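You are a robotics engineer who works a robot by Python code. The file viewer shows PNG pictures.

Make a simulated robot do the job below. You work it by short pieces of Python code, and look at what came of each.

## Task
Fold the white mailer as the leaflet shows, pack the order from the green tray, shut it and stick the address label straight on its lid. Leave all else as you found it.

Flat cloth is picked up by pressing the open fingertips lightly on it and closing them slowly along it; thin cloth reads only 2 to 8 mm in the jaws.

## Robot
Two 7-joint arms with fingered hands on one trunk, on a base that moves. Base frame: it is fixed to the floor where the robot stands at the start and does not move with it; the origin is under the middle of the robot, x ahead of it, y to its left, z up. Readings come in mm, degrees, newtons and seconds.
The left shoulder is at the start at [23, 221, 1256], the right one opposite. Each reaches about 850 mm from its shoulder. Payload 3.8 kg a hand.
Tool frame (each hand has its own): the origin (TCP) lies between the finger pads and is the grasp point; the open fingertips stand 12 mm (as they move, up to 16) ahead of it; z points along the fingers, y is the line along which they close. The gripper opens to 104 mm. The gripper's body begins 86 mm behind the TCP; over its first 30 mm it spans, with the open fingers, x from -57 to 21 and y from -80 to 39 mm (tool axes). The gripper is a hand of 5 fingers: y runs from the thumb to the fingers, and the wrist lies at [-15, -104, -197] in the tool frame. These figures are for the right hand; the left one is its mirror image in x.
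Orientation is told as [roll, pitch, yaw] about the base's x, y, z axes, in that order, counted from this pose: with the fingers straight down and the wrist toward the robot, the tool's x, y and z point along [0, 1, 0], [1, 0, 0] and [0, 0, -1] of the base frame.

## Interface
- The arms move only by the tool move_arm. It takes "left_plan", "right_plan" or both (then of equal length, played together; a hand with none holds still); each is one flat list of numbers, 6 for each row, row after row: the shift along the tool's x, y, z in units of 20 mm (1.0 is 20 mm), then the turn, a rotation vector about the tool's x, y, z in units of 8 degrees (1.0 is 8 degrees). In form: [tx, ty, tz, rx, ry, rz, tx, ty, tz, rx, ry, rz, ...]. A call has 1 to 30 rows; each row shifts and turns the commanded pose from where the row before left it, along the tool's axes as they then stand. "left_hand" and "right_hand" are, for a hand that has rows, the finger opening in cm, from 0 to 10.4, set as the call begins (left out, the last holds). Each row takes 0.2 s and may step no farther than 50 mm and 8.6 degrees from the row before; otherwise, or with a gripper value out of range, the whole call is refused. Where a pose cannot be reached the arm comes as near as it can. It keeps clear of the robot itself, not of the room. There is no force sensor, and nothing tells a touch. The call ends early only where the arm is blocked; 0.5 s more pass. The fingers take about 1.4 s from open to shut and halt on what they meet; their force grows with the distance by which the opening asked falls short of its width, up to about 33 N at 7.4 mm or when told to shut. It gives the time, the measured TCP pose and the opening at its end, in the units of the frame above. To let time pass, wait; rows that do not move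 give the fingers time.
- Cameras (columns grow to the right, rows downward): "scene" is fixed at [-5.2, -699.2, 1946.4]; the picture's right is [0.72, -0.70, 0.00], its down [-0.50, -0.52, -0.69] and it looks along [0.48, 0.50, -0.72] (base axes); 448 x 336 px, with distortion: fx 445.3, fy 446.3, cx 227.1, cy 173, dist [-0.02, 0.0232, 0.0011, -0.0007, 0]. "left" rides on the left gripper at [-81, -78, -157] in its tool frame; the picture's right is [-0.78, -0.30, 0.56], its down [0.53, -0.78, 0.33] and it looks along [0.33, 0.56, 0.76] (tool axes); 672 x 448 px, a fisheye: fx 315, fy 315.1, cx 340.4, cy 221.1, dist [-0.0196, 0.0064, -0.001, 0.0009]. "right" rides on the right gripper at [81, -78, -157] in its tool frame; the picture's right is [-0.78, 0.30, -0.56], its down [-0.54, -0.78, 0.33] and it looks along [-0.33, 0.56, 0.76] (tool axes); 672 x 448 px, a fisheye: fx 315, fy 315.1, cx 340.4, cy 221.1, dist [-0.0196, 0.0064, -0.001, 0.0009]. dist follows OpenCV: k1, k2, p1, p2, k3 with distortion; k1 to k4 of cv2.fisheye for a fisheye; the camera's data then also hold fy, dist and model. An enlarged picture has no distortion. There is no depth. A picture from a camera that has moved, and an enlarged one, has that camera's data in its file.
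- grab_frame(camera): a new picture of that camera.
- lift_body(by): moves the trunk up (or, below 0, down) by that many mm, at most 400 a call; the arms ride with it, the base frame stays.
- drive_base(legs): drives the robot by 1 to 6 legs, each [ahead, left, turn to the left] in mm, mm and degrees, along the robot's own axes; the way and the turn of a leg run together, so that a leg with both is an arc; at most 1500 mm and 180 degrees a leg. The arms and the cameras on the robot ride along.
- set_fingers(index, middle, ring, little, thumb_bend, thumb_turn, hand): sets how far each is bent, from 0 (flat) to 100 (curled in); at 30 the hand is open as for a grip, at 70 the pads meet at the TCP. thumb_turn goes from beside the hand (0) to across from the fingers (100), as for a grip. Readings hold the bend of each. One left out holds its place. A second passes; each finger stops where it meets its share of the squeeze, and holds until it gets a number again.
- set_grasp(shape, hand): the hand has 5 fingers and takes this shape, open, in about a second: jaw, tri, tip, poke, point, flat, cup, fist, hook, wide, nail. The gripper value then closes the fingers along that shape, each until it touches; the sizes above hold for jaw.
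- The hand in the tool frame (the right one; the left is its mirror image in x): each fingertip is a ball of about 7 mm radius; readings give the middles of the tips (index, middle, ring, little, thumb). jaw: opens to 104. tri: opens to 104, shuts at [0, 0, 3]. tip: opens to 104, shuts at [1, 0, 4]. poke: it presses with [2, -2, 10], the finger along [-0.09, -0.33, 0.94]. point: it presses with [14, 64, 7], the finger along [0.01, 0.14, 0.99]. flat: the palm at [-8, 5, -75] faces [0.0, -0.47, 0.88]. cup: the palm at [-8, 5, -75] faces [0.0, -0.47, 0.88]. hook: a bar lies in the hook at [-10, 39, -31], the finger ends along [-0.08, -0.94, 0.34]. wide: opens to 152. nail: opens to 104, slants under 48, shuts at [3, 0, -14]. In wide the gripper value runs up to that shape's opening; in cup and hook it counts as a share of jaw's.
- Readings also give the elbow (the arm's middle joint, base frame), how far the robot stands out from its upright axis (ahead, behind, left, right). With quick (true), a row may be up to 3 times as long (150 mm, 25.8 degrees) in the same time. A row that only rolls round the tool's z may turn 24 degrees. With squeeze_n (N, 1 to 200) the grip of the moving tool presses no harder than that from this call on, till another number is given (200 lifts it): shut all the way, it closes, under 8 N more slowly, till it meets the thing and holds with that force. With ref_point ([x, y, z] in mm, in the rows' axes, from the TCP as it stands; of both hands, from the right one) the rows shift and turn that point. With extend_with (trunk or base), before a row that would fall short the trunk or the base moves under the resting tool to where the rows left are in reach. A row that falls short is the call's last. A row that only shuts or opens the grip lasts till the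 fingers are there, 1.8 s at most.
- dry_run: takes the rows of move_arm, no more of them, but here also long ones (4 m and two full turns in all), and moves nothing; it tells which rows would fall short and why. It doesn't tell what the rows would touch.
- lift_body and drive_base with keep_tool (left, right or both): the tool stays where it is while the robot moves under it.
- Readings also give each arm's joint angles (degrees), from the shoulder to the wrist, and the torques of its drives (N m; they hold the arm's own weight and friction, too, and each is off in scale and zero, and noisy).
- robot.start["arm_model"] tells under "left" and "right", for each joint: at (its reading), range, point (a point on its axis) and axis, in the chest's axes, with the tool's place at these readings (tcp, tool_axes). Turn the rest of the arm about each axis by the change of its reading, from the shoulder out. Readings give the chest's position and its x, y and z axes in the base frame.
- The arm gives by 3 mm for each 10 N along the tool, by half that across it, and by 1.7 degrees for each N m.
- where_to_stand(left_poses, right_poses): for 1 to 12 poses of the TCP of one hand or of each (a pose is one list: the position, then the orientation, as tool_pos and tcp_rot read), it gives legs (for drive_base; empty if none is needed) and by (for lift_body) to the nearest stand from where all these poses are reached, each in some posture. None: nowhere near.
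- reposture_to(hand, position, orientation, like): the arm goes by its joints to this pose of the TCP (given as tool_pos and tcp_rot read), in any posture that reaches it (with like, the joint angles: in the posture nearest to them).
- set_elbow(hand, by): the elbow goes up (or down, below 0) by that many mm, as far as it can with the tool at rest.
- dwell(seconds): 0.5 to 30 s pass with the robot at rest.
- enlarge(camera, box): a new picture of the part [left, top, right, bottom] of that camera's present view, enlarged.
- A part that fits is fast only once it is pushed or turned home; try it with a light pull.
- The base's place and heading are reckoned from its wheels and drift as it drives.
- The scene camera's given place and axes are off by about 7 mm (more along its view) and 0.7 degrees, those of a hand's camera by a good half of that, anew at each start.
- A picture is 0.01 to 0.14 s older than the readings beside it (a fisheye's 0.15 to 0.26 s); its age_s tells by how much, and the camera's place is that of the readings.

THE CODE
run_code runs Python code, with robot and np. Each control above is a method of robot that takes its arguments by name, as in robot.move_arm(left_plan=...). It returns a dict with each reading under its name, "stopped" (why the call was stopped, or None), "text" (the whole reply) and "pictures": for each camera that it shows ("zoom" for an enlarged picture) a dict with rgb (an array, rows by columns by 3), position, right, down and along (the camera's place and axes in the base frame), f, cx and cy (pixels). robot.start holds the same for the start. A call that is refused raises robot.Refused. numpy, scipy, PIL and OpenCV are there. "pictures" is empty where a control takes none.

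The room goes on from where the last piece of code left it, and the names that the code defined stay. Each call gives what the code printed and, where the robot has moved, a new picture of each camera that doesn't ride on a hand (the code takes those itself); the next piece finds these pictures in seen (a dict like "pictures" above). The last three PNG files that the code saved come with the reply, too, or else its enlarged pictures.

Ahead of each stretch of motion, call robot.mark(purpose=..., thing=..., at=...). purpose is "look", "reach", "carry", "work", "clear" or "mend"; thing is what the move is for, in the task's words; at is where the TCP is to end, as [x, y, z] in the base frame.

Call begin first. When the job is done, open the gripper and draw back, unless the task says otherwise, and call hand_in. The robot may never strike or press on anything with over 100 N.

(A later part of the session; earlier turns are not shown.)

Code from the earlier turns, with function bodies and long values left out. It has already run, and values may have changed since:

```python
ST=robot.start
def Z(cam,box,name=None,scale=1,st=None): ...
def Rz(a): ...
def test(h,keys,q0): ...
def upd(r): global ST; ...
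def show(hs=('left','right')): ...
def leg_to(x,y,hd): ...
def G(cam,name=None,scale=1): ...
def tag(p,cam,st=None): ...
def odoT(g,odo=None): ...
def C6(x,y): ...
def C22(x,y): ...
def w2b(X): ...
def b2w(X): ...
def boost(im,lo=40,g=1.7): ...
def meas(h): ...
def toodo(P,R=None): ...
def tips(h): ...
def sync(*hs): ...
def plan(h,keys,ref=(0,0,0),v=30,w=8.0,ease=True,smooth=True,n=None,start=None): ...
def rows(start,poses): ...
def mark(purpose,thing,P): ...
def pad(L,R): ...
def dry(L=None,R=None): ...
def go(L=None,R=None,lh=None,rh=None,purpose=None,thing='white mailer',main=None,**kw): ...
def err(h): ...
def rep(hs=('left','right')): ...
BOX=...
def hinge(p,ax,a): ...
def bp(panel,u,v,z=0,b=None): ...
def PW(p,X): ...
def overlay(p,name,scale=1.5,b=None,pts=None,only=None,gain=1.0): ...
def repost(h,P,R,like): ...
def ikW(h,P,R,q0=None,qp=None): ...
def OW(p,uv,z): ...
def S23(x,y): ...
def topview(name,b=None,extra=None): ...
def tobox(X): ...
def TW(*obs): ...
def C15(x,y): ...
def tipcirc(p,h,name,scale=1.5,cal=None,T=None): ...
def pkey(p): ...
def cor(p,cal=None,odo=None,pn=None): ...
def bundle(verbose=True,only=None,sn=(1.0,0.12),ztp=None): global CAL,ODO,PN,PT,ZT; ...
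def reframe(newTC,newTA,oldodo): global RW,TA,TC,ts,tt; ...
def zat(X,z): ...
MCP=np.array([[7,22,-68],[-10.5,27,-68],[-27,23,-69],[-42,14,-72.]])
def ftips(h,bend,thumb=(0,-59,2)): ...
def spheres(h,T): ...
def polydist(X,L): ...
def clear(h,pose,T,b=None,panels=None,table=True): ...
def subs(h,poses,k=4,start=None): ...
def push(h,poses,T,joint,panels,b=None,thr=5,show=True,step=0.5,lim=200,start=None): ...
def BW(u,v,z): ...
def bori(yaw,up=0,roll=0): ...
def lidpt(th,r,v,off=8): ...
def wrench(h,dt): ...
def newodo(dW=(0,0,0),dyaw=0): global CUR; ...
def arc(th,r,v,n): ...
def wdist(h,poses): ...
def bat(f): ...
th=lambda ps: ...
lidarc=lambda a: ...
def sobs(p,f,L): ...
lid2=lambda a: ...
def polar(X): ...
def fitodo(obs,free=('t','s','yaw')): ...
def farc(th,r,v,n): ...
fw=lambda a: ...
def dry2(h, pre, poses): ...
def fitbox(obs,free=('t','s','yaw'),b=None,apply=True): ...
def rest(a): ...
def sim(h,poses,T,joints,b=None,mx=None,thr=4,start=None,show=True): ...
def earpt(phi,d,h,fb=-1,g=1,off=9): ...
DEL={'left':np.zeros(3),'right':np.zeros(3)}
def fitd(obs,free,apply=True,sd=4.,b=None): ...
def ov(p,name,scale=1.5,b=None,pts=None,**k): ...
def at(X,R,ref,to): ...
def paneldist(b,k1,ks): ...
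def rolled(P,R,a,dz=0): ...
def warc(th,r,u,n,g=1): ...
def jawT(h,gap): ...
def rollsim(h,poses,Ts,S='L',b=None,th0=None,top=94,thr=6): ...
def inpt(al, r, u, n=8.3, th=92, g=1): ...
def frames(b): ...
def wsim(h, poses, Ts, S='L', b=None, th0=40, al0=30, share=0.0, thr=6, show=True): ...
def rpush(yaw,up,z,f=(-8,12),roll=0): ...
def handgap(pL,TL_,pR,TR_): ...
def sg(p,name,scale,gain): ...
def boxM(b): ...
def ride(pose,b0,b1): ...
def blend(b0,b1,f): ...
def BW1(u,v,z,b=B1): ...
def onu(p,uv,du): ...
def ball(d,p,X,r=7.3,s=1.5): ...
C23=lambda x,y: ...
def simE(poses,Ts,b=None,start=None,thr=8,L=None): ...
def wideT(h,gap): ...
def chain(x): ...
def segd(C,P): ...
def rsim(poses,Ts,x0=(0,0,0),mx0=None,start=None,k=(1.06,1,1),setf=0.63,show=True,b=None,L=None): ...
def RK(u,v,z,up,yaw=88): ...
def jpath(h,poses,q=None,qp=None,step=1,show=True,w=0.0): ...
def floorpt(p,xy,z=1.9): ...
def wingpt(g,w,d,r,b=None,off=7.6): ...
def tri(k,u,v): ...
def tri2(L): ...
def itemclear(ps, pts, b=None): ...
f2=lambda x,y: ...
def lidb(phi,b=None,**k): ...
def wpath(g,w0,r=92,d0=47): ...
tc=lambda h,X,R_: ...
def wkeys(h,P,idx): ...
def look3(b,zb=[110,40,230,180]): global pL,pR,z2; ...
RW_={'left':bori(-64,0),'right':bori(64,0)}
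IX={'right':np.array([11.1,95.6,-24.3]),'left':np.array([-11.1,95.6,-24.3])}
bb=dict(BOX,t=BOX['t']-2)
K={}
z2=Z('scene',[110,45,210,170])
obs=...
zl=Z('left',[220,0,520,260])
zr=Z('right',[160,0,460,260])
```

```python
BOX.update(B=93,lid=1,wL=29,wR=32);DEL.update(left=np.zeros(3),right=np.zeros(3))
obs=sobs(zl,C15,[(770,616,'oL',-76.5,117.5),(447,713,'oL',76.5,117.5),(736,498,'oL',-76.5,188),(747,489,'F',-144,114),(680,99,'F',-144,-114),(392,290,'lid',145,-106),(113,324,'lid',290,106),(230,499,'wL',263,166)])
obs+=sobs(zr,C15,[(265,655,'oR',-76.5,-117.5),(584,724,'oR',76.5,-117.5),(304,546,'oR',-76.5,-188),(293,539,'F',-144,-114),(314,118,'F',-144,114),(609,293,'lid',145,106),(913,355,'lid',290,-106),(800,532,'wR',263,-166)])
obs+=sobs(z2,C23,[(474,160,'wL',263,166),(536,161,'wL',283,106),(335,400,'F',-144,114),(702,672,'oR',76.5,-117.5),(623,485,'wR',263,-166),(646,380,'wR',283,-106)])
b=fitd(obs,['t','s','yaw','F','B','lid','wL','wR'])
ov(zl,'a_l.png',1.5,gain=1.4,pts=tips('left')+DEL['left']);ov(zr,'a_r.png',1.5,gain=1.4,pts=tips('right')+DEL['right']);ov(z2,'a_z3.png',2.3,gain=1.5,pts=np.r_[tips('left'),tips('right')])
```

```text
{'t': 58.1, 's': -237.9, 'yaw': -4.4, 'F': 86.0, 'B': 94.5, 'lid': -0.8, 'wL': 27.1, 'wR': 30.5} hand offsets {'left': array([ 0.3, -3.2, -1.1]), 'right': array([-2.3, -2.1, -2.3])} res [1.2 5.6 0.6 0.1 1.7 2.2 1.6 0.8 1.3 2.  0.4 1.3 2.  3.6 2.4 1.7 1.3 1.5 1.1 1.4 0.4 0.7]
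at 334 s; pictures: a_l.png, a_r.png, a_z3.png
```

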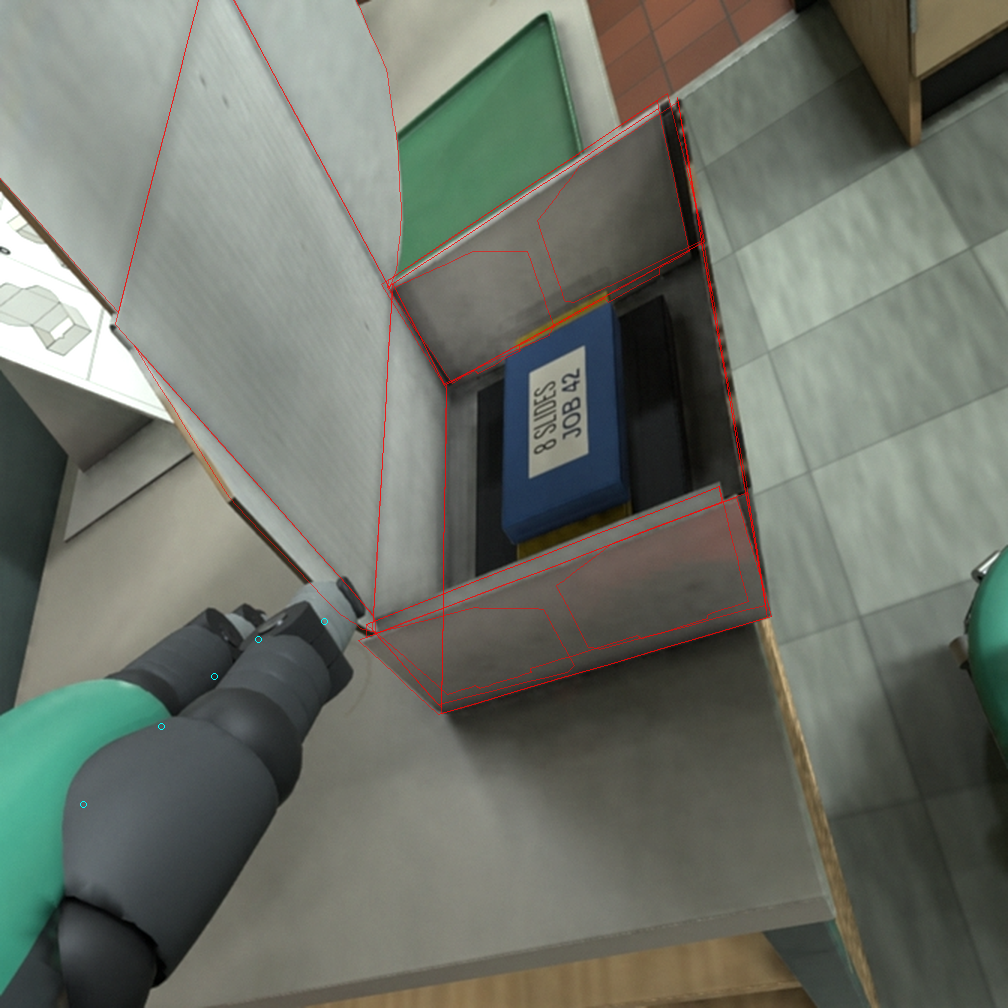

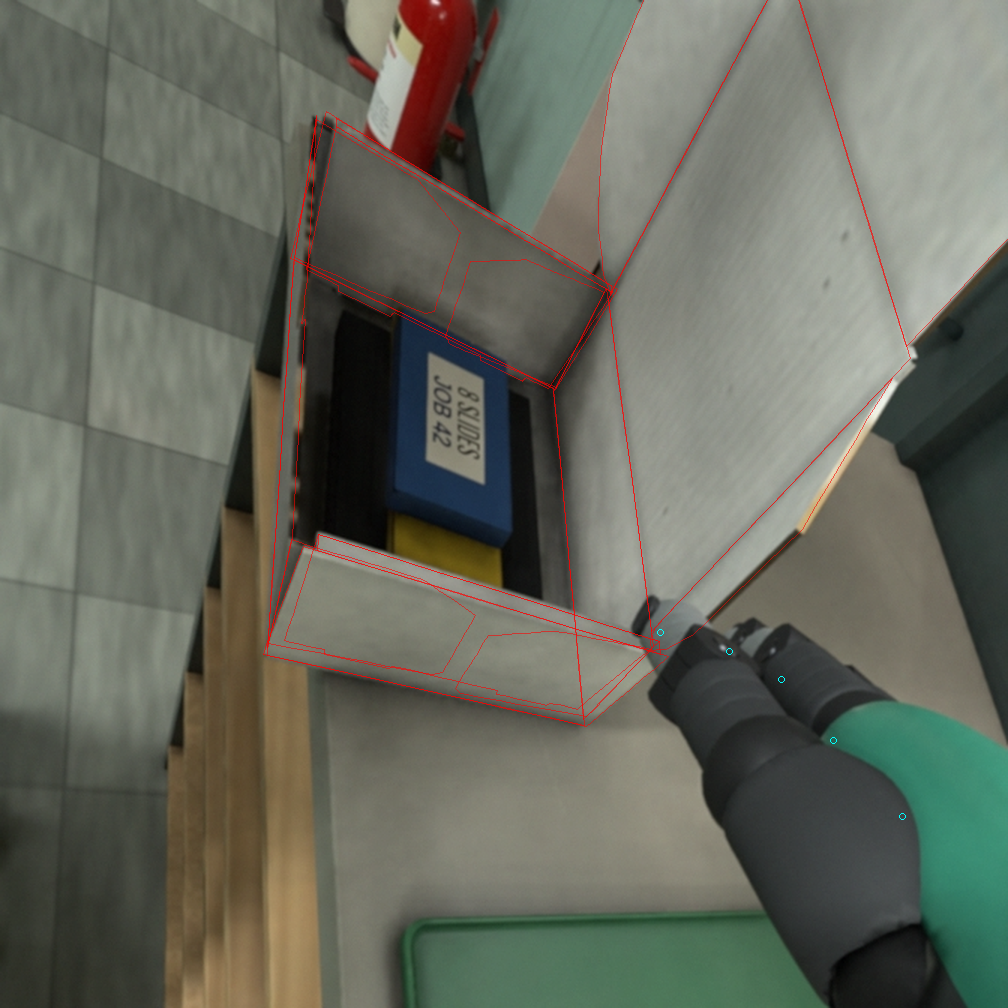

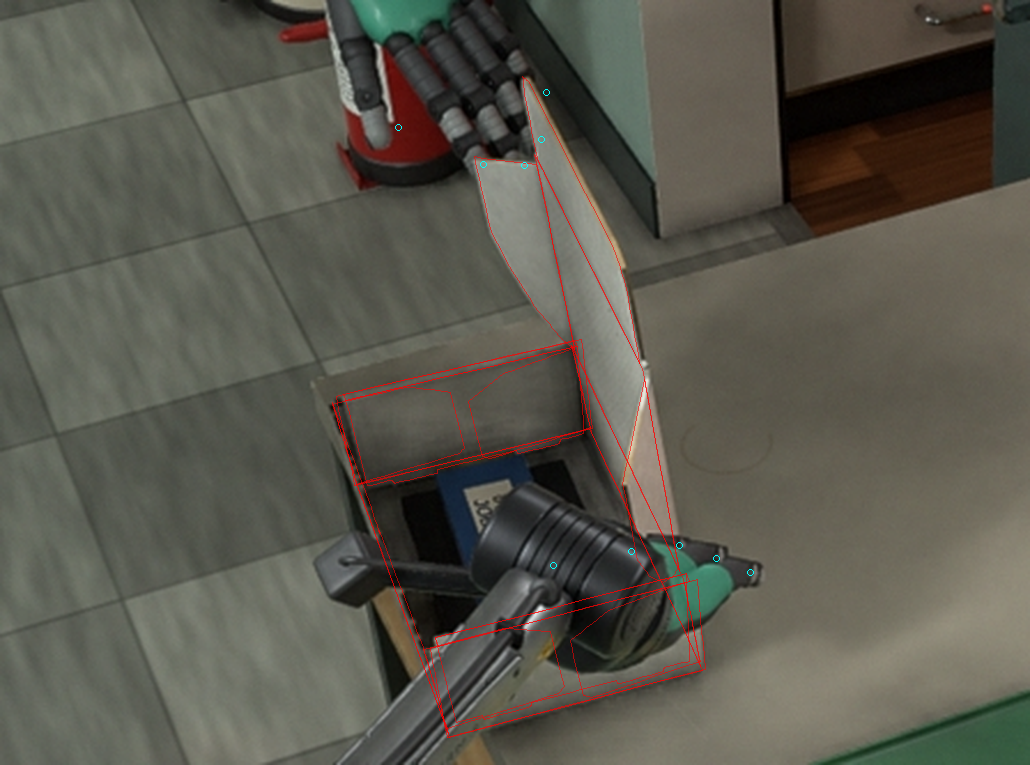

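```python
TF={'left':np.array(ST['left_fingertips']),'right':np.array(ST['right_fingertips'])};IX={h:TF[h][0] for h in TF}
PH0=180-BOX['B']-BOX['lid'];print(PH0)
def edgept(g,w,r,b):
    b=dict(b);S='L' if g>0 else 'R';b['w'+S]=w
    return bp('w'+S,145+r,g*166,0,b=b)
for g,h,S in((1,'left','L'),(-1,'right','R')):
    print(h,'edge',tobox(edgept(g,BOX['w'+S],100,BOX)),'tip',tobox(tips(h)[0]+DEL[h]))
bE=dict(BOX,t=BOX['t']+30,s=BOX['s']-2)
for yaw,up,roll in [(12,0,0),(20,0,0),(8,0,15),(15,0,15),(15,-10,15),(25,0,15),(15,10,15)]:
  print(yaw,up,roll)
  for g,h,S in((1,'left','L'),(-1,'right','R')):
    Rr=bori(-g*yaw,up,-g*roll);f=Rr@(IX[h]-MCP[0]*[-g,1,1]);f=f/np.linalg.norm(f)@Rz(BOX['yaw'])
    X0=edgept(g,BOX['w'+S],100,BOX)+Rz(BOX['yaw'])@[4,g*8,0]
    for nm,X,b in (('a',X0,BOX),('b',wingpt(g,96,52,100,lidb(80,bE)),lidb(80,bE,wL=96,wR=96)),('c',wingpt(g,96,52,100,lidb(33,bE)),lidb(33,bE,wL=96,wR=96))):
        ps=(X-Rr@IX[h],Rr);q,e1,e2,el=ikW(h,*ps);c=clear(h,ps,TF[h],b)
        print('  ',h,nm,q.round().astype(int).tolist(),round(e1),int(wdist(h,[ps])[0]),{k:v[:2] for k,v in c.items() if v[0]<12 and k[0]!='e'},f.round(2) if nm=='a' else '',((Rr@(TF[h][4]-IX[h]))@Rz(BOX['yaw'])).round() if nm=='a' else '')
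```

```text
86.29289694097348
left edge [ 35.5 158.4 168.6] tip [ 44.4 183.5 159.9]
right edge [  32.4 -156.8  168.4] tip [  24.6 -181.3  157.8]
12 0 0
   left a [5, 36, 2, 130, 40, -88, 7] 0 318 {'wL': (-0.9, 'index')} [ 0.8 -0.2 -0.5] [-45. -20.  22.]
   left b [6, 33, -8, 134, 31, -89, 14] 0 299 {'wL': (-0.5, 'index')}  
   left c [-14, 22, -3, 136, 21, -78, 3] 0 290 {'wL': (-0.5, 'index'), 'oL': (3.4, 'index'), 'pL': (1.0, 'index'), 'iL': (3.7, 'index')}  
   right a [20, 47, -30, 140, 28, -91, 46] 0 271 {'wR': (-0.8, 'index')} [ 0.8  0.2 -0.5] [-44.  21.  22.]
   right b [25, 36, -41, 136, 18, -97, 48] 0 288 {'wR': (-0.5, 'index')}  
   right c [5, 34, -41, 137, 2, -87, 46] 0 285 {'wR': (-0.5, 'index'), 'oR': (2.3, 'middle'), 'pR': (1.1, 'index'), 'iR': (3.9, 'index')}  
20 0 0
   left a [5, 41, 3, 126, 50, -84, -1] 0 337 {'wL': (-0.3, 'index')} [ 0.8 -0.3 -0.5] [-48. -14.  22.]
   left b [7, 37, -6, 131, 41, -85, 7] 0 314 {'wL': (-0.5, 'index')}  
   left c [-13, 27, 0, 133, 32, -76, -5] 0 304 {'wL': (-0.5, 'index'), 'oL': (1.3, 'middle'), 'pL': (1.0, 'index'), 'iL': (3.7, 'index')}  
   right a [18, 53, -27, 139, 37, -83, 39] 0 277 {'wR': (-0.2, 'index')} [ 0.8  0.3 -0.5] [-47.  14.  22.]
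   right b [24, 41, -37, 136, 26, -90, 41] 0 288 {'wR': (-0.5, 'index')}  
   right c [3, 38, -36, 137, 10, -80, 37] 0 283 {'wR': (-0.5, 'index'), 'oR': (-0.1, 'middle'), 'pR': (1.1, 'index'), 'iR': (3.9, 'index')}  
8 0 15
   left a [2, 33, 7, 127, 50, -85, 11] 0 332 {'wL': (-0.4, 'index')} [ 0.8 -0.3 -0.5] [-43. -17.  28.]
   left b [2, 28, -1, 132, 41, -86, 17] 0 309 {'wL': (-0.5, 'index')}  
   left c [-16, 18, 3, 133, 34, -76, 4] 0 304 {'wL': (-0.5, 'index'), 'oL': (1.8, 'middle'), 'pL': (1.0, 'index'), 'iL': (3.7, 'index')}  
   right a [7, 44, -18, 140, 33, -82, 48] 0 271 {'wR': (-0.4, 'index')} [ 0.8  0.3 -0.5] [-42.  17.  29.]
   right b [14, 34, -30, 138, 22, -87, 52] 0 282 {'wR': (-0.5, 'index')}  
   right c [-9, 27, -27, 138, 7, -75, 43] 0 282 {'wR': (-0.5, 'index'), 'oR': (1.0, 'middle'), 'pR': (1.1, 'index'), 'iR': (3.9, 'index')}  
15 0 15
   left a [4, 40, 7, 122, 60, -82, 5] 0 353 {'wL': (-0.2, 'index')} [ 0.8 -0.4 -0.5] [-45. -12.  28.]
   left b [4, 34, 0, 128, 51, -83, 12] 0 326 {'wL': (-0.5, 'index')}  
   left c [-14, 25, 4, 130, 44, -75, 0] 0 320 {'wL': (-0.5, 'index'), 'oL': (0.2, 'middle'), 'pL': (1.0, 'index'), 'iL': (3.7, 'index')}  
   right a [7, 50, -15, 138, 43, -75, 42] 0 281 {'wR': (-0.1, 'index')} [ 0.8  0.4 -0.5] [-44.  12.  29.]
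   right b [14, 40, -28, 136, 32, -81, 46] 0 287 {'wR': (-0.5, 'index')}  
   right c [-8, 32, -24, 137, 17, -72, 36] 0 285 {'wR': (-0.5, 'index'), 'oR': (-0.9, 'middle'), 'pR': (1.1, 'index'), 'iR': (3.9, 'index')}  
15 -10 15
   left a [-4, 27, 13, 126, 53, -75, -3] 0 338 {'wL': (-0.2, 'index')} [ 0.9 -0.4 -0.3] [-48. -13.  21.]
   left b [-6, 22, 5, 131, 43, -75, 1] 0 312 {'wL': (-0.5, 'index')}  
   left c [-21, 14, 8, 130, 42, -65, -12] 0 318 {'wL': (-0.5, 'index'), 'oL': (0.4, 'middle'), 'pL': (1.0, 'index'), 'iL': (3.7, 'index')}  
   right a [-9, 32, -7, 141, 26, -70, 29] 0 268 {'wR': (-0.1, 'index')} [ 0.9  0.4 -0.3] [-47.  13.  22.]
   right b [-2, 28, -21, 139, 14, -73, 36] 0 276 {'wR': (-0.5, 'index')}  
   right c [-24, 14, -17, 136, 5, -58, 19] 0 289 {'wR': (-0.5, 'index'), 'oR': (-0.5, 'middle'), 'pR': (1.1, 'index'), 'iR': (3.9, 'index')}  
25 0 15
   left a [7, 51, 1, 115, 74, -76, -4] 0 386 {'wL': (-0.2, 'index')} [ 0.7 -0.5 -0.5] [-46.  -4.  28.]
   left b [8, 45, -4, 121, 65, -77, 3] 0 356 {'wL': (-0.5, 'index')}  
   left c [-10, 36, 3, 123, 58, -72, -8] 0 348 {'wL': (-0.5, 'index'), 'oL': (-2.6, 'middle'), 'pL': (0.2, 'middle'), 'iL': (3.7, 'index')}  
   right a [11, 63, -19, 133, 59, -63, 33] 0 303 {'wR': (-0.1, 'index')} [ 0.7  0.5 -0.5] [-45.   4.  29.]
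   right b [17, 48, -27, 133, 46, -73, 37] 0 303 {'wR': (-0.5, 'index')}  
   right c [-4, 42, -22, 134, 33, -66, 29] 0 298 {'wR': (-0.5, 'index'), 'oR': (-4.0, 'middle'), 'pR': (-1.8, 'middle'), 'iR': (2.5, 'middle')}  
15 10 15
   left a [17, 56, -8, 117, 73, -82, 13] 0 377 {'wL': (-0.2, 'index')} [ 0.7 -0.4 -0.6] [-40. -11.  35.]
   left b [18, 47, -12, 123, 63, -86, 20] 0 351 {'wL': (-0.5, 'index')}  
   left c [-3, 38, -3, 126, 52, -82, 10] 0 334 {'wL': (-0.5, 'index'), 'oL': (0.1, 'middle'), 'pL': (1.0, 'index'), 'iL': (3.7, 'index')}  
   right a [26, 59, -28, 132, 60, -78, 46] 0 307 {'wR': (-0.1, 'index')} [ 0.7  0.4 -0.6] [-39.  11.  35.]
   right b [30, 45, -35, 131, 49, -86, 50] 0 312 {'wR': (-0.5, 'index')}  
   right c [9, 43, -32, 134, 34, -79, 46] 0 297 {'wR': (-0.5, 'index'), 'oR': (-1.1, 'middle'), 'pR': (1.1, 'index'), 'iR': (3.9, 'index')}
at 334 s; pictures: none, as the robot has not moved
```

```python
B0=dict(BOX);RC=103
def bshift(b,dt): 
    d=Rz(b['yaw'])@[dt,0,0];return dict(b,t=b['t']+d[0],s=b['s']+d[1])
YW=18;UP=8
RW_={'left':bori(-YW,UP),'right':bori(YW,UP)}
def sidept(g,w,b,gap=0,past=7.,r=RC):
    E=edgept(g,w,r,b);Ry_=Rz(b['yaw']-g*YW)
    return E+Ry_@[past,g*(7.6+gap),-past*np.tan(np.radians(28+UP))]
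K={}
for g,h,S in((1,'left','L'),(-1,'right','R')):
    w0=B0['w'+S]
    a=plan(h,[(sidept(g,w0,B0,14)-DEL[h],bori(-g*30,UP*0.7)),(sidept(g,w0,B0,5)-DEL[h],RW_[h])],ref=IX[h],v=12,w=7,n=8)
    keys=[(sidept(g,w0,B0,0)-DEL[h],None)]+[(sidept(g,w0+(60-w0)*f,bshift(B0,dt))-DEL[h],None) for f,dt in ((0.33,8),(0.66,18),(1,30))]
    K[h]=a+plan(h,keys,ref=IX[h],v=4.5,start=a[-1],n=8,ease=False)
    print(len(a),len(K[h]));print([tobox(p+R_@IX[h]+DEL[h]).round(1).tolist() for p,R_ in K[h]])
    print([min((v[0],k,v[1]) for k,v in clear(h,(p+DEL[h],R_),TF[h]).items()) for p,R_ in K[h][:10]],wdist(h,K[h]))
print(handgap(K['left'][-1],TF['left'],K['right'][-1],TF['right']))
dry(K['left'],K['right'])
```

```text
8 16
[[46.6, 183.8, 160.8], [47.4, 183.2, 162.8], [48.0, 182.1, 164.4], [48.3, 180.5, 165.6], [48.5, 178.5, 166.3], [48.6, 176.1, 166.5], [47.1, 171.4, 166.5], [45.9, 168.3, 166.5], [44.7, 164.7, 166.5], [43.5, 161.1, 166.3], [42.8, 157.4, 165.9], [43.5, 153.7, 165.6], [44.5, 150.1, 165.4], [45.9, 146.6, 165.2], [47.7, 143.3, 165.0], [49.9, 140.2, 164.9]]
[(18.0, 'wL', 'index'), (17.9, 'wL', 'index'), (17.2, 'wL', 'index'), (16.1, 'wL', 'index'), (14.7, 'wL', 'index'), (12.5, 'wL', 'index'), (7.0, 'wL', 'index'), (3.2, 'wL', 'index'), (-0.6, 'wL', 'index'), (-4.3, 'wL', 'index')] [490 467 445 422 401 382 364 355 352 350 349 348 348 349 350 351]
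8 16
[[28.9, -183.1, 158.7], [35.4, -181.9, 161.4], [40.3, -180.4, 163.6], [43.6, -178.6, 165.2], [45.4, -176.5, 166.1], [45.4, -174.0, 166.3], [44.1, -169.5, 166.3], [42.8, -166.6, 166.3], [41.5, -163.2, 166.3], [41.1, -159.5, 166.1], [41.0, -155.9, 165.7], [41.9, -152.4, 165.5], [43.7, -149.2, 165.3], [45.5, -146.0, 165.1], [47.6, -143.0, 165.0], [49.9, -140.2, 164.9]]
[(16.6, 'wR', 'index'), (15.5, 'wR', 'index'), (15.3, 'wR', 'index'), (15.2, 'wR', 'index'), (14.5, 'wR', 'index'), (12.2, 'wR', 'index'), (6.9, 'wR', 'index'), (3.2, 'wR', 'index'), (-0.4, 'wR', 'index'), (-3.9, 'wR', 'index')] [372 358 345 332 321 312 306 303 303 303 304 306 308 311 314 317]
(183, 'cam', 'cam')
dry 16 rows: every row is in reach
left fingertips at the last pose, as now bent (base frame): [[756.0, 449.0, 1016.0], [778.0, 461.0, 1008.0], [786.0, 481.0, 1014.0], [786.0, 512.0, 1029.0], [709.0, 452.0, 1043.0]]
right fingertips at the last pose, as now bent (base frame): [[647.0, 189.0, 1018.0], [655.0, 166.0, 1011.0], [644.0, 145.0, 1016.0], [622.0, 125.0, 1031.0], [614.0, 222.0, 1045.0]]
at 334 s; pictures: scene
```

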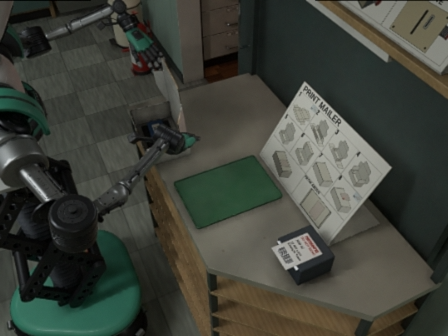

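```python
go(K['left'][:8],K['right'][:8],purpose='reach',thing='white mailer lid wings',main='right')
rep();print(ST['left_fingertips'][0],ST['right_fingertips'][0])
def lk(b=None,zl_=[200,0,520,280],zr_=[160,0,480,280],zs=[110,45,220,175],raw=False):
    global zl,zr,z2
    zl=Z('left',zl_);zr=Z('right',zr_);z2=Z('scene',zs)
    if raw: sg(zl,'a_l.png',1.5,1.4);sg(zr,'a_r.png',1.5,1.4);sg(z2,'a_z3.png',2.3,1.5)
    else:
        ov(zl,'a_l.png',1.5,b=b,gain=1.4,pts=tips('left')[:2]+DEL['left']);ov(zr,'a_r.png',1.5,b=b,gain=1.4,pts=tips('right')[:2]+DEL['right']);ov(z2,'a_z3.png',2.3,b=b,gain=1.5,pts=[tips('left')[0]+DEL['left'],tips('right')[0]+DEL['right']])
lk()
```

```text
t 335.9 stopped None chest [192.1, 443.5, 1258.3]
left W [ 29.9 -19.7 155.7] [ -0.1   7.9 -22.3] err [0.4 2.3 0.2] [-0.1 -0.1  0.1] gap 0.0 bend [0.0, 0.0, 0.0, 0.0, 70.0, 0.0]
   q [22.4, 63.7, -17.9, 121.8, 63.3, -77.6, 14.6] tq [9.57, 6.57, 6.95, 1.49, -0.22, 1.03, 0.09]
   tipsW [[116.8, -67.9, 168.0], [133.4, -50.0, 159.9], [134.2, -28.1, 165.7], [125.2, 1.3, 181.0], [71.7, -81.1, 194.9]]
right W [  -3.1 -439.6  155.3] [-0.1  8.1 13.6] err [-0.2  0.  -1.6] [-0.1  0.1  0. ] gap 96.2 bend [0.0, 0.0, 0.0, 1.0, 70.0, 0.0]
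   q [56.6, 62.8, -60.1, 132.7, 53.8, -80.4, 51.9] tq [11.63, 3.11, 6.07, 1.81, -0.49, 0.4, 0.05]
   tipsW [[90.2, -405.0, 166.8], [106.4, -424.3, 160.8], [101.1, -448.2, 166.1], [87.1, -473.7, 180.4], [48.7, -385.7, 193.5]]
[-11.8, 96.1, -25.7] [11.6, 96.2, -25.3]
at 336 s; pictures: scene, a_l.png, a_r.png, a_z3.png
```

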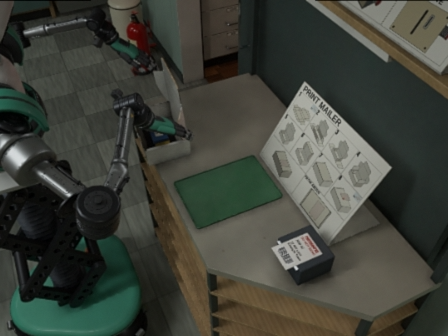

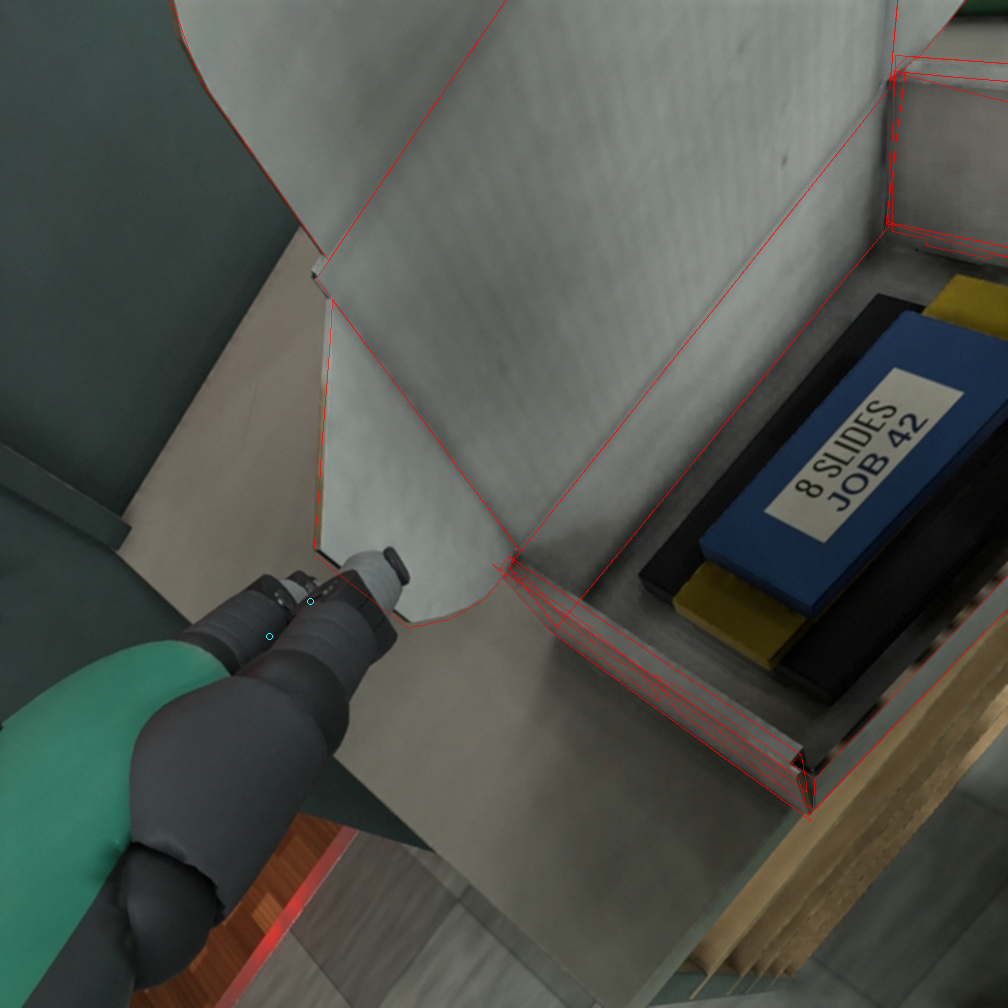

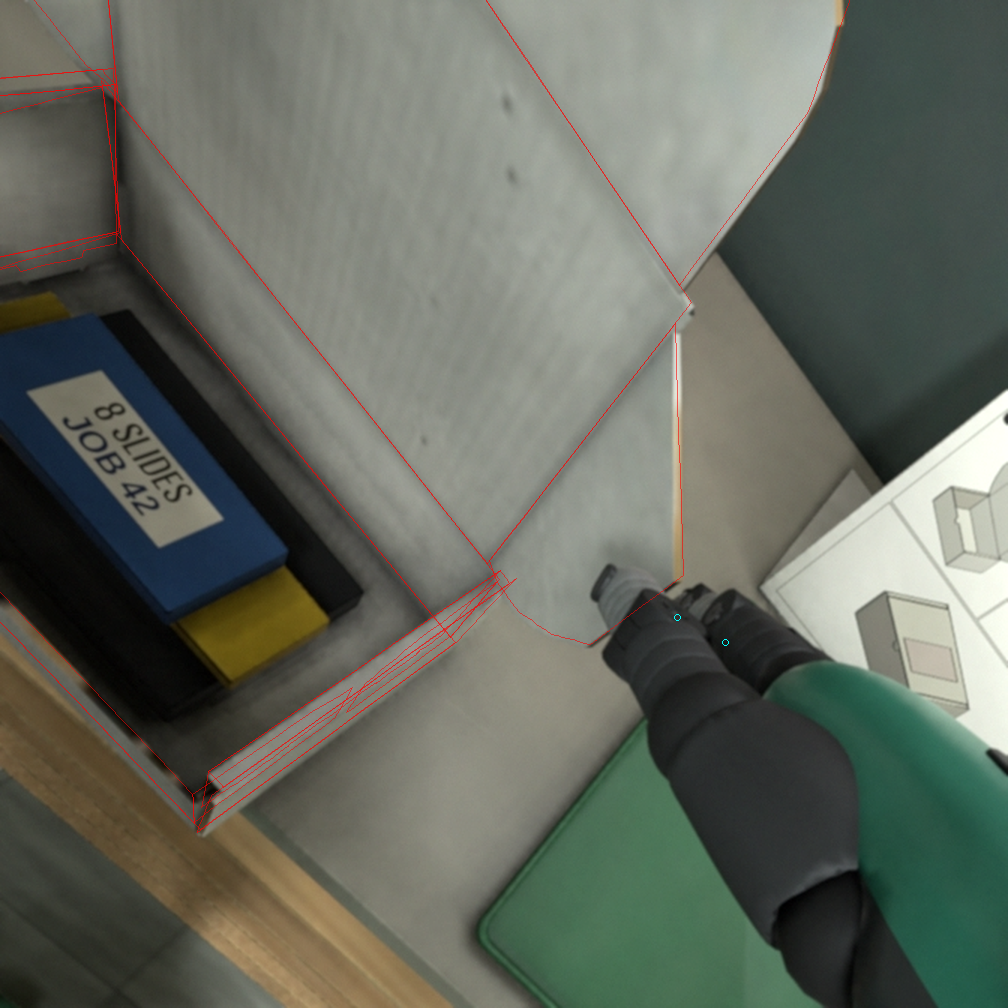

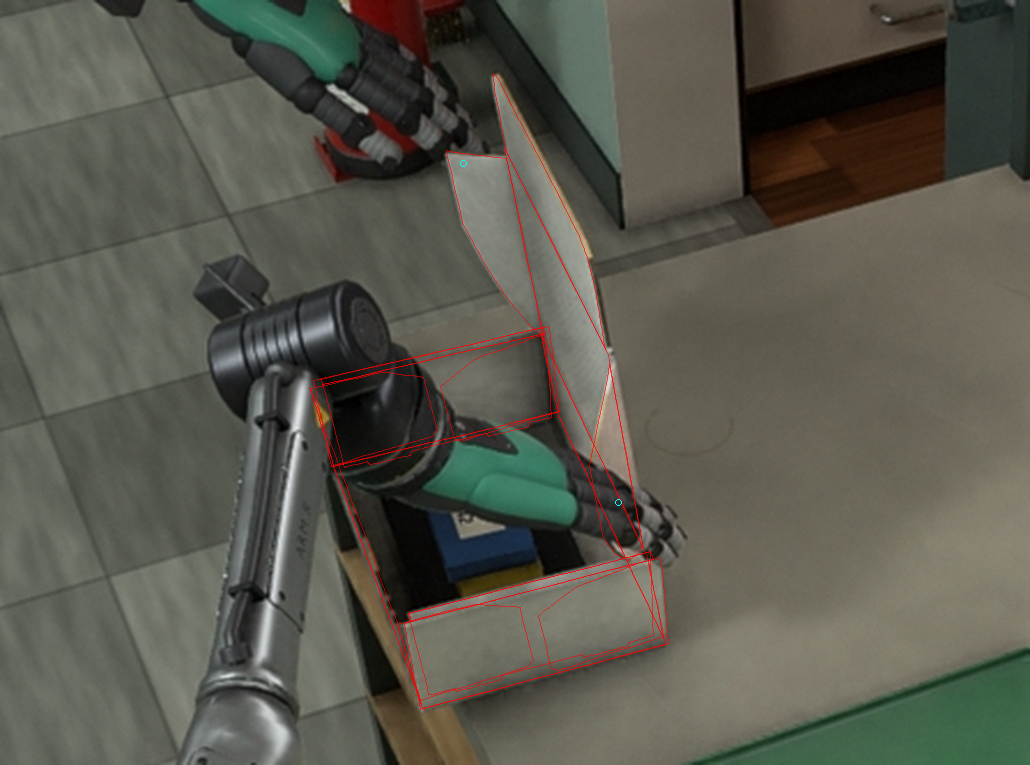

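```python
go(K['left'][8:],K['right'][8:],purpose='work',thing='white mailer lid wings',main='right')
rep();print(ST['left_fingertips'][0],ST['right_fingertips'][0])
b1=dict(bshift(B0,30),wL=60,wR=60);lk(b1)
```

```text
t 338.1 stopped None chest [192.2, 443.7, 1258.3]
left W [ 30.7 -47.9 154.2] [ -0.1   7.8 -22. ] err [-0.7  2.3  0.3] [-0.2 -0.1  0.4] gap 96.0 bend [1.0, 0.0, 0.0, 0.0, 70.0, 0.0]
   q [26.0, 59.4, -22.1, 123.0, 59.0, -80.5, 18.3] tq [10.19, 4.72, 6.16, 2.45, 0.14, 1.24, -0.17]
   tipsW [[117.9, -95.7, 166.7], [134.4, -77.6, 158.6], [135.1, -55.7, 164.3], [125.8, -26.4, 179.7], [72.8, -109.0, 193.6]]
right W [   7.  -413.4  157. ] [ 0.   8.  13.5] err [0.8 0.6 1.4] [ 0.  -0.  -0.1] gap 0.1 bend [0.0, 0.0, 0.0, 1.0, 70.0, 0.0]
   q [57.8, 56.7, -61.3, 130.4, 51.5, -83.5, 53.8] tq [11.29, 1.69, 5.58, 2.83, -0.47, 0.7, 0.03]
   tipsW [[100.5, -378.6, 168.1], [116.5, -398.3, 162.7], [111.2, -422.2, 167.9], [97.1, -447.7, 182.2], [58.8, -359.7, 195.3]]
[-11.8, 96.1, -25.7] [11.9, 96.5, -24.7]
at 338 s; pictures: scene, a_l.png, a_r.png, a_z3.png
```

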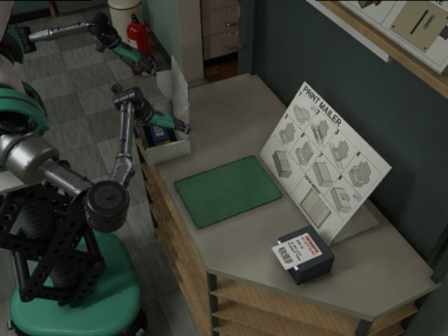

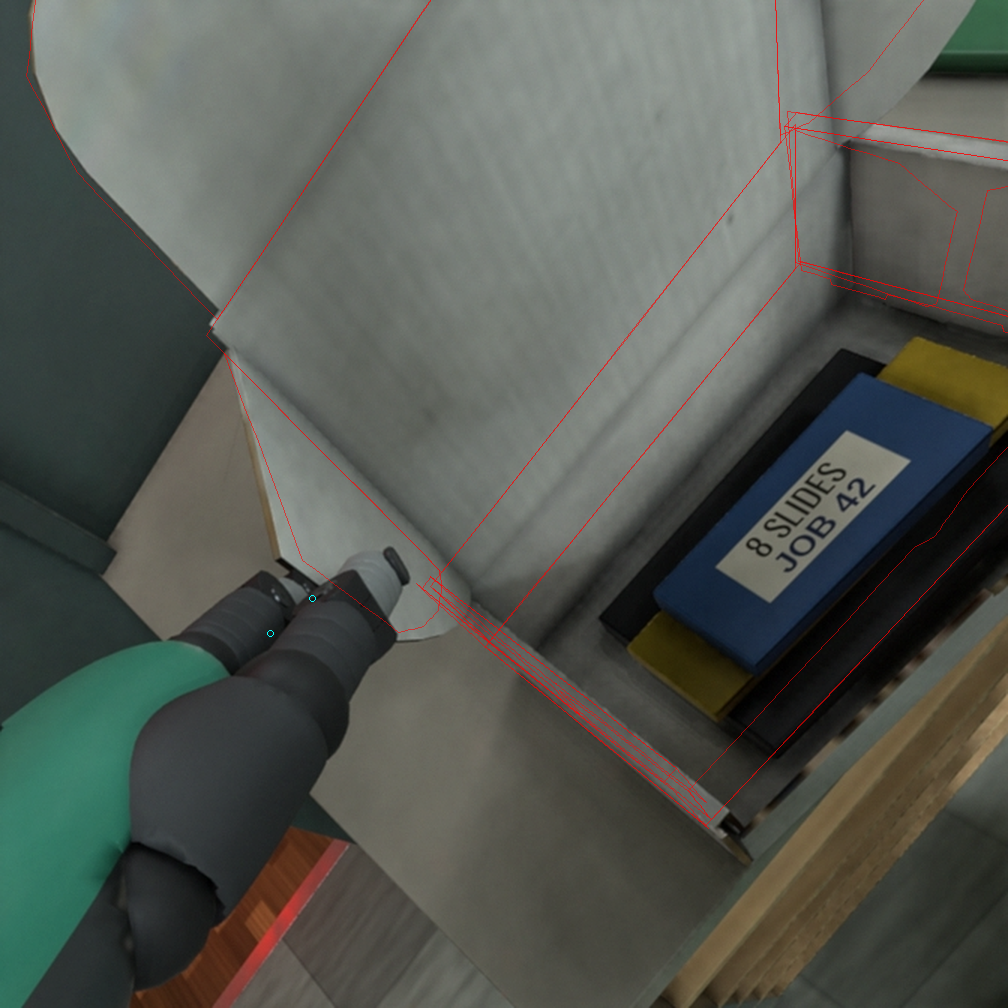

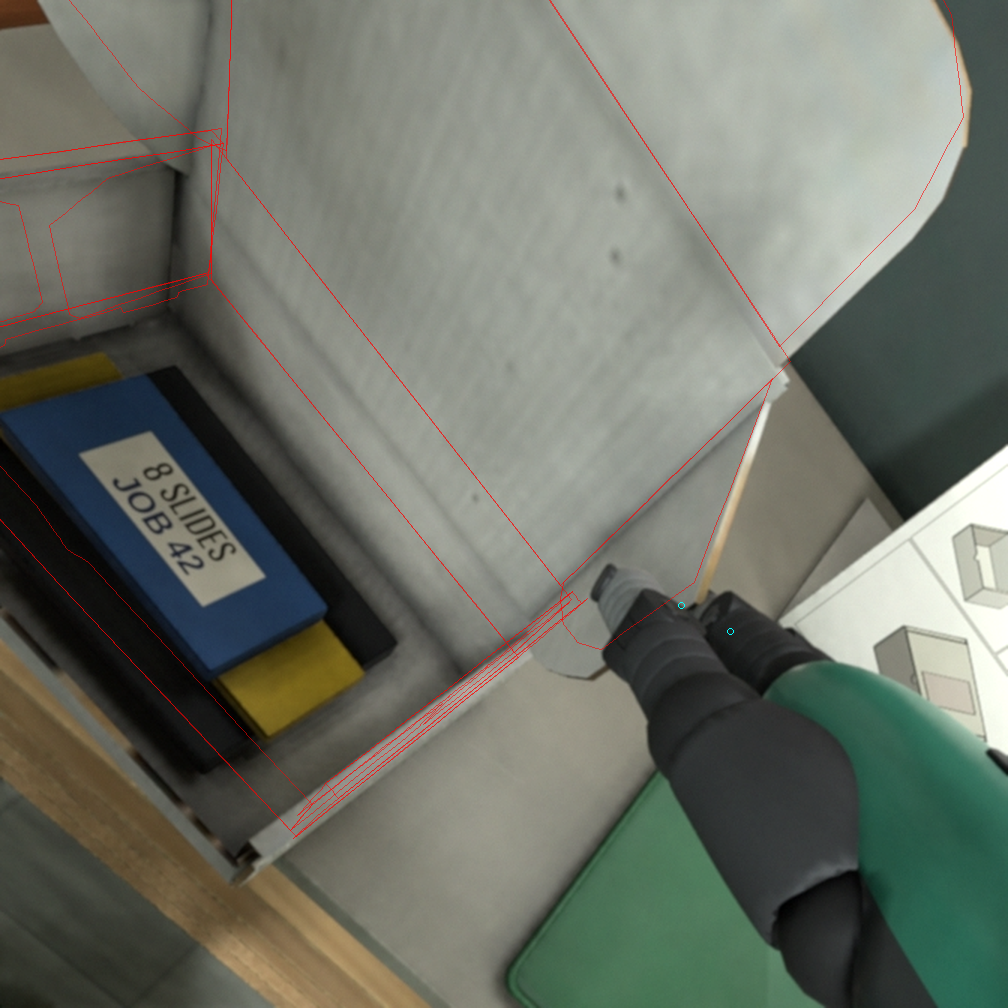

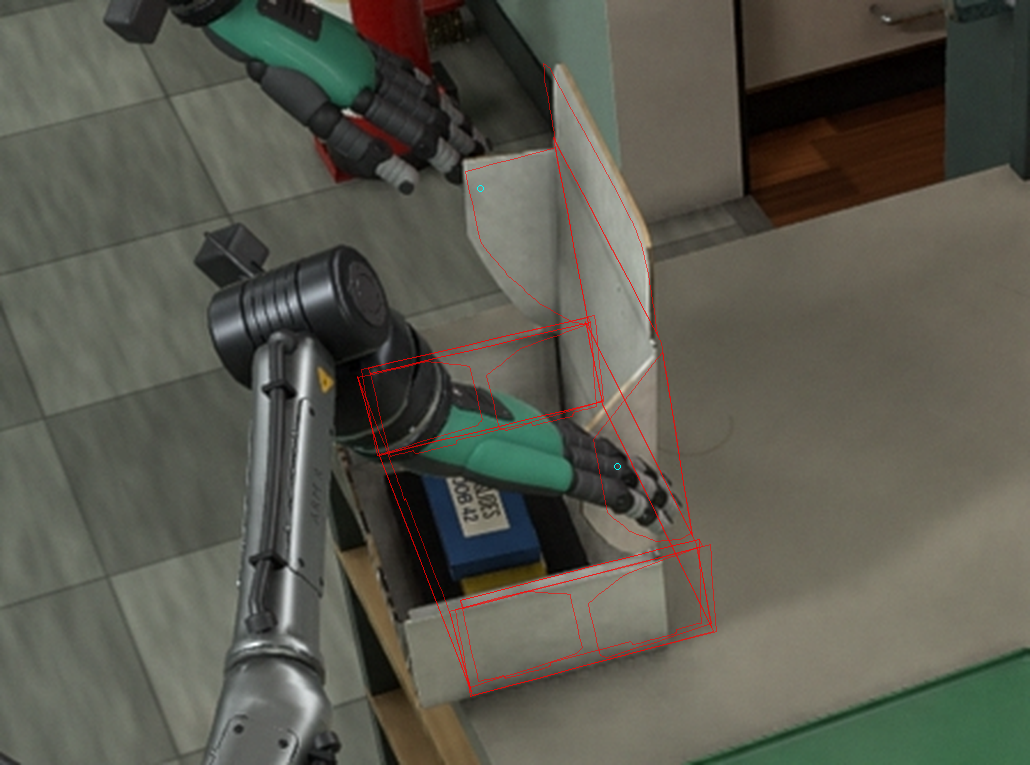

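```python
obs=sobs(zl,C15,[(279,559,'wL',263,166),(227,350,'wL',283,106),(210,333,'lid',290,106),(838,147,'lid',145,-106),(750,862,'oL',-76.5,117.5)])
obs+=sobs(zr,C15,[(703,601,'wR',263,-166),(768,403,'wR',283,-106),(788,382,'lid',290,-106),(187,172,'lid',145,106),(598,679,'wR',209,-166),(257,864,'oR',-76.5,-188),(233,879,'F',-144,-114)])
obs+=sobs(z2,C23,[(464,159,'wL',263,166),(553,150,'wL',283,106),(421,707,'oR',-76.5,-117.5),(667,644,'oR',76.5,-117.5),(408,620,'oR',-76.5,-188),(661,559,'oR',76.5,-188),(586,431,'wR',263,-166),(653,357,'wR',283,-106)])
b=fitd(obs,['t','s','yaw','B','lid','wL','wR','tuck'],b=dict(BOX,wL=55,wR=55,B=88,lid=-5))
print(180-BOX['B']-BOX['lid'])
def wl(b=None):
    for h,S in (('left','L'),('right','R')):
        Fm=frames(b or BOX)['w'+S];print(h,'in wing',(tips(h)[0]+DEL[h]-Fm[:3,3])@Fm[:3,:3],'box',tobox(tips(h)[0]+DEL[h]))
wl();lk()
```

```text
{'t': 61.9, 's': -237.5, 'yaw': -5.7, 'B': 90.5, 'lid': -4.4, 'wL': 55.3, 'wR': 57.0, 'tuck': -0.4} hand offsets {'left': array([ 0. , -2.7, -0.8]), 'right': array([-0.1,  0.5, -2. ])} res [0.4 1.5 1.8 1.4 4.4 1.2 2.4 0.3 2.1 3.2 1.8 9.3 0.7 0.8 0.3 1.6 1.3 1.  2.2 0.7]
93.93618174326397
left in wing [234.8 157.9  -9.8] box [ 42.  144.  165.9]
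right in wing [ 235.6 -145.   -10.4] box [  52.1 -136.2  166. ]
at 338 s; pictures: a_l.png, a_r.png, a_z3.png
```

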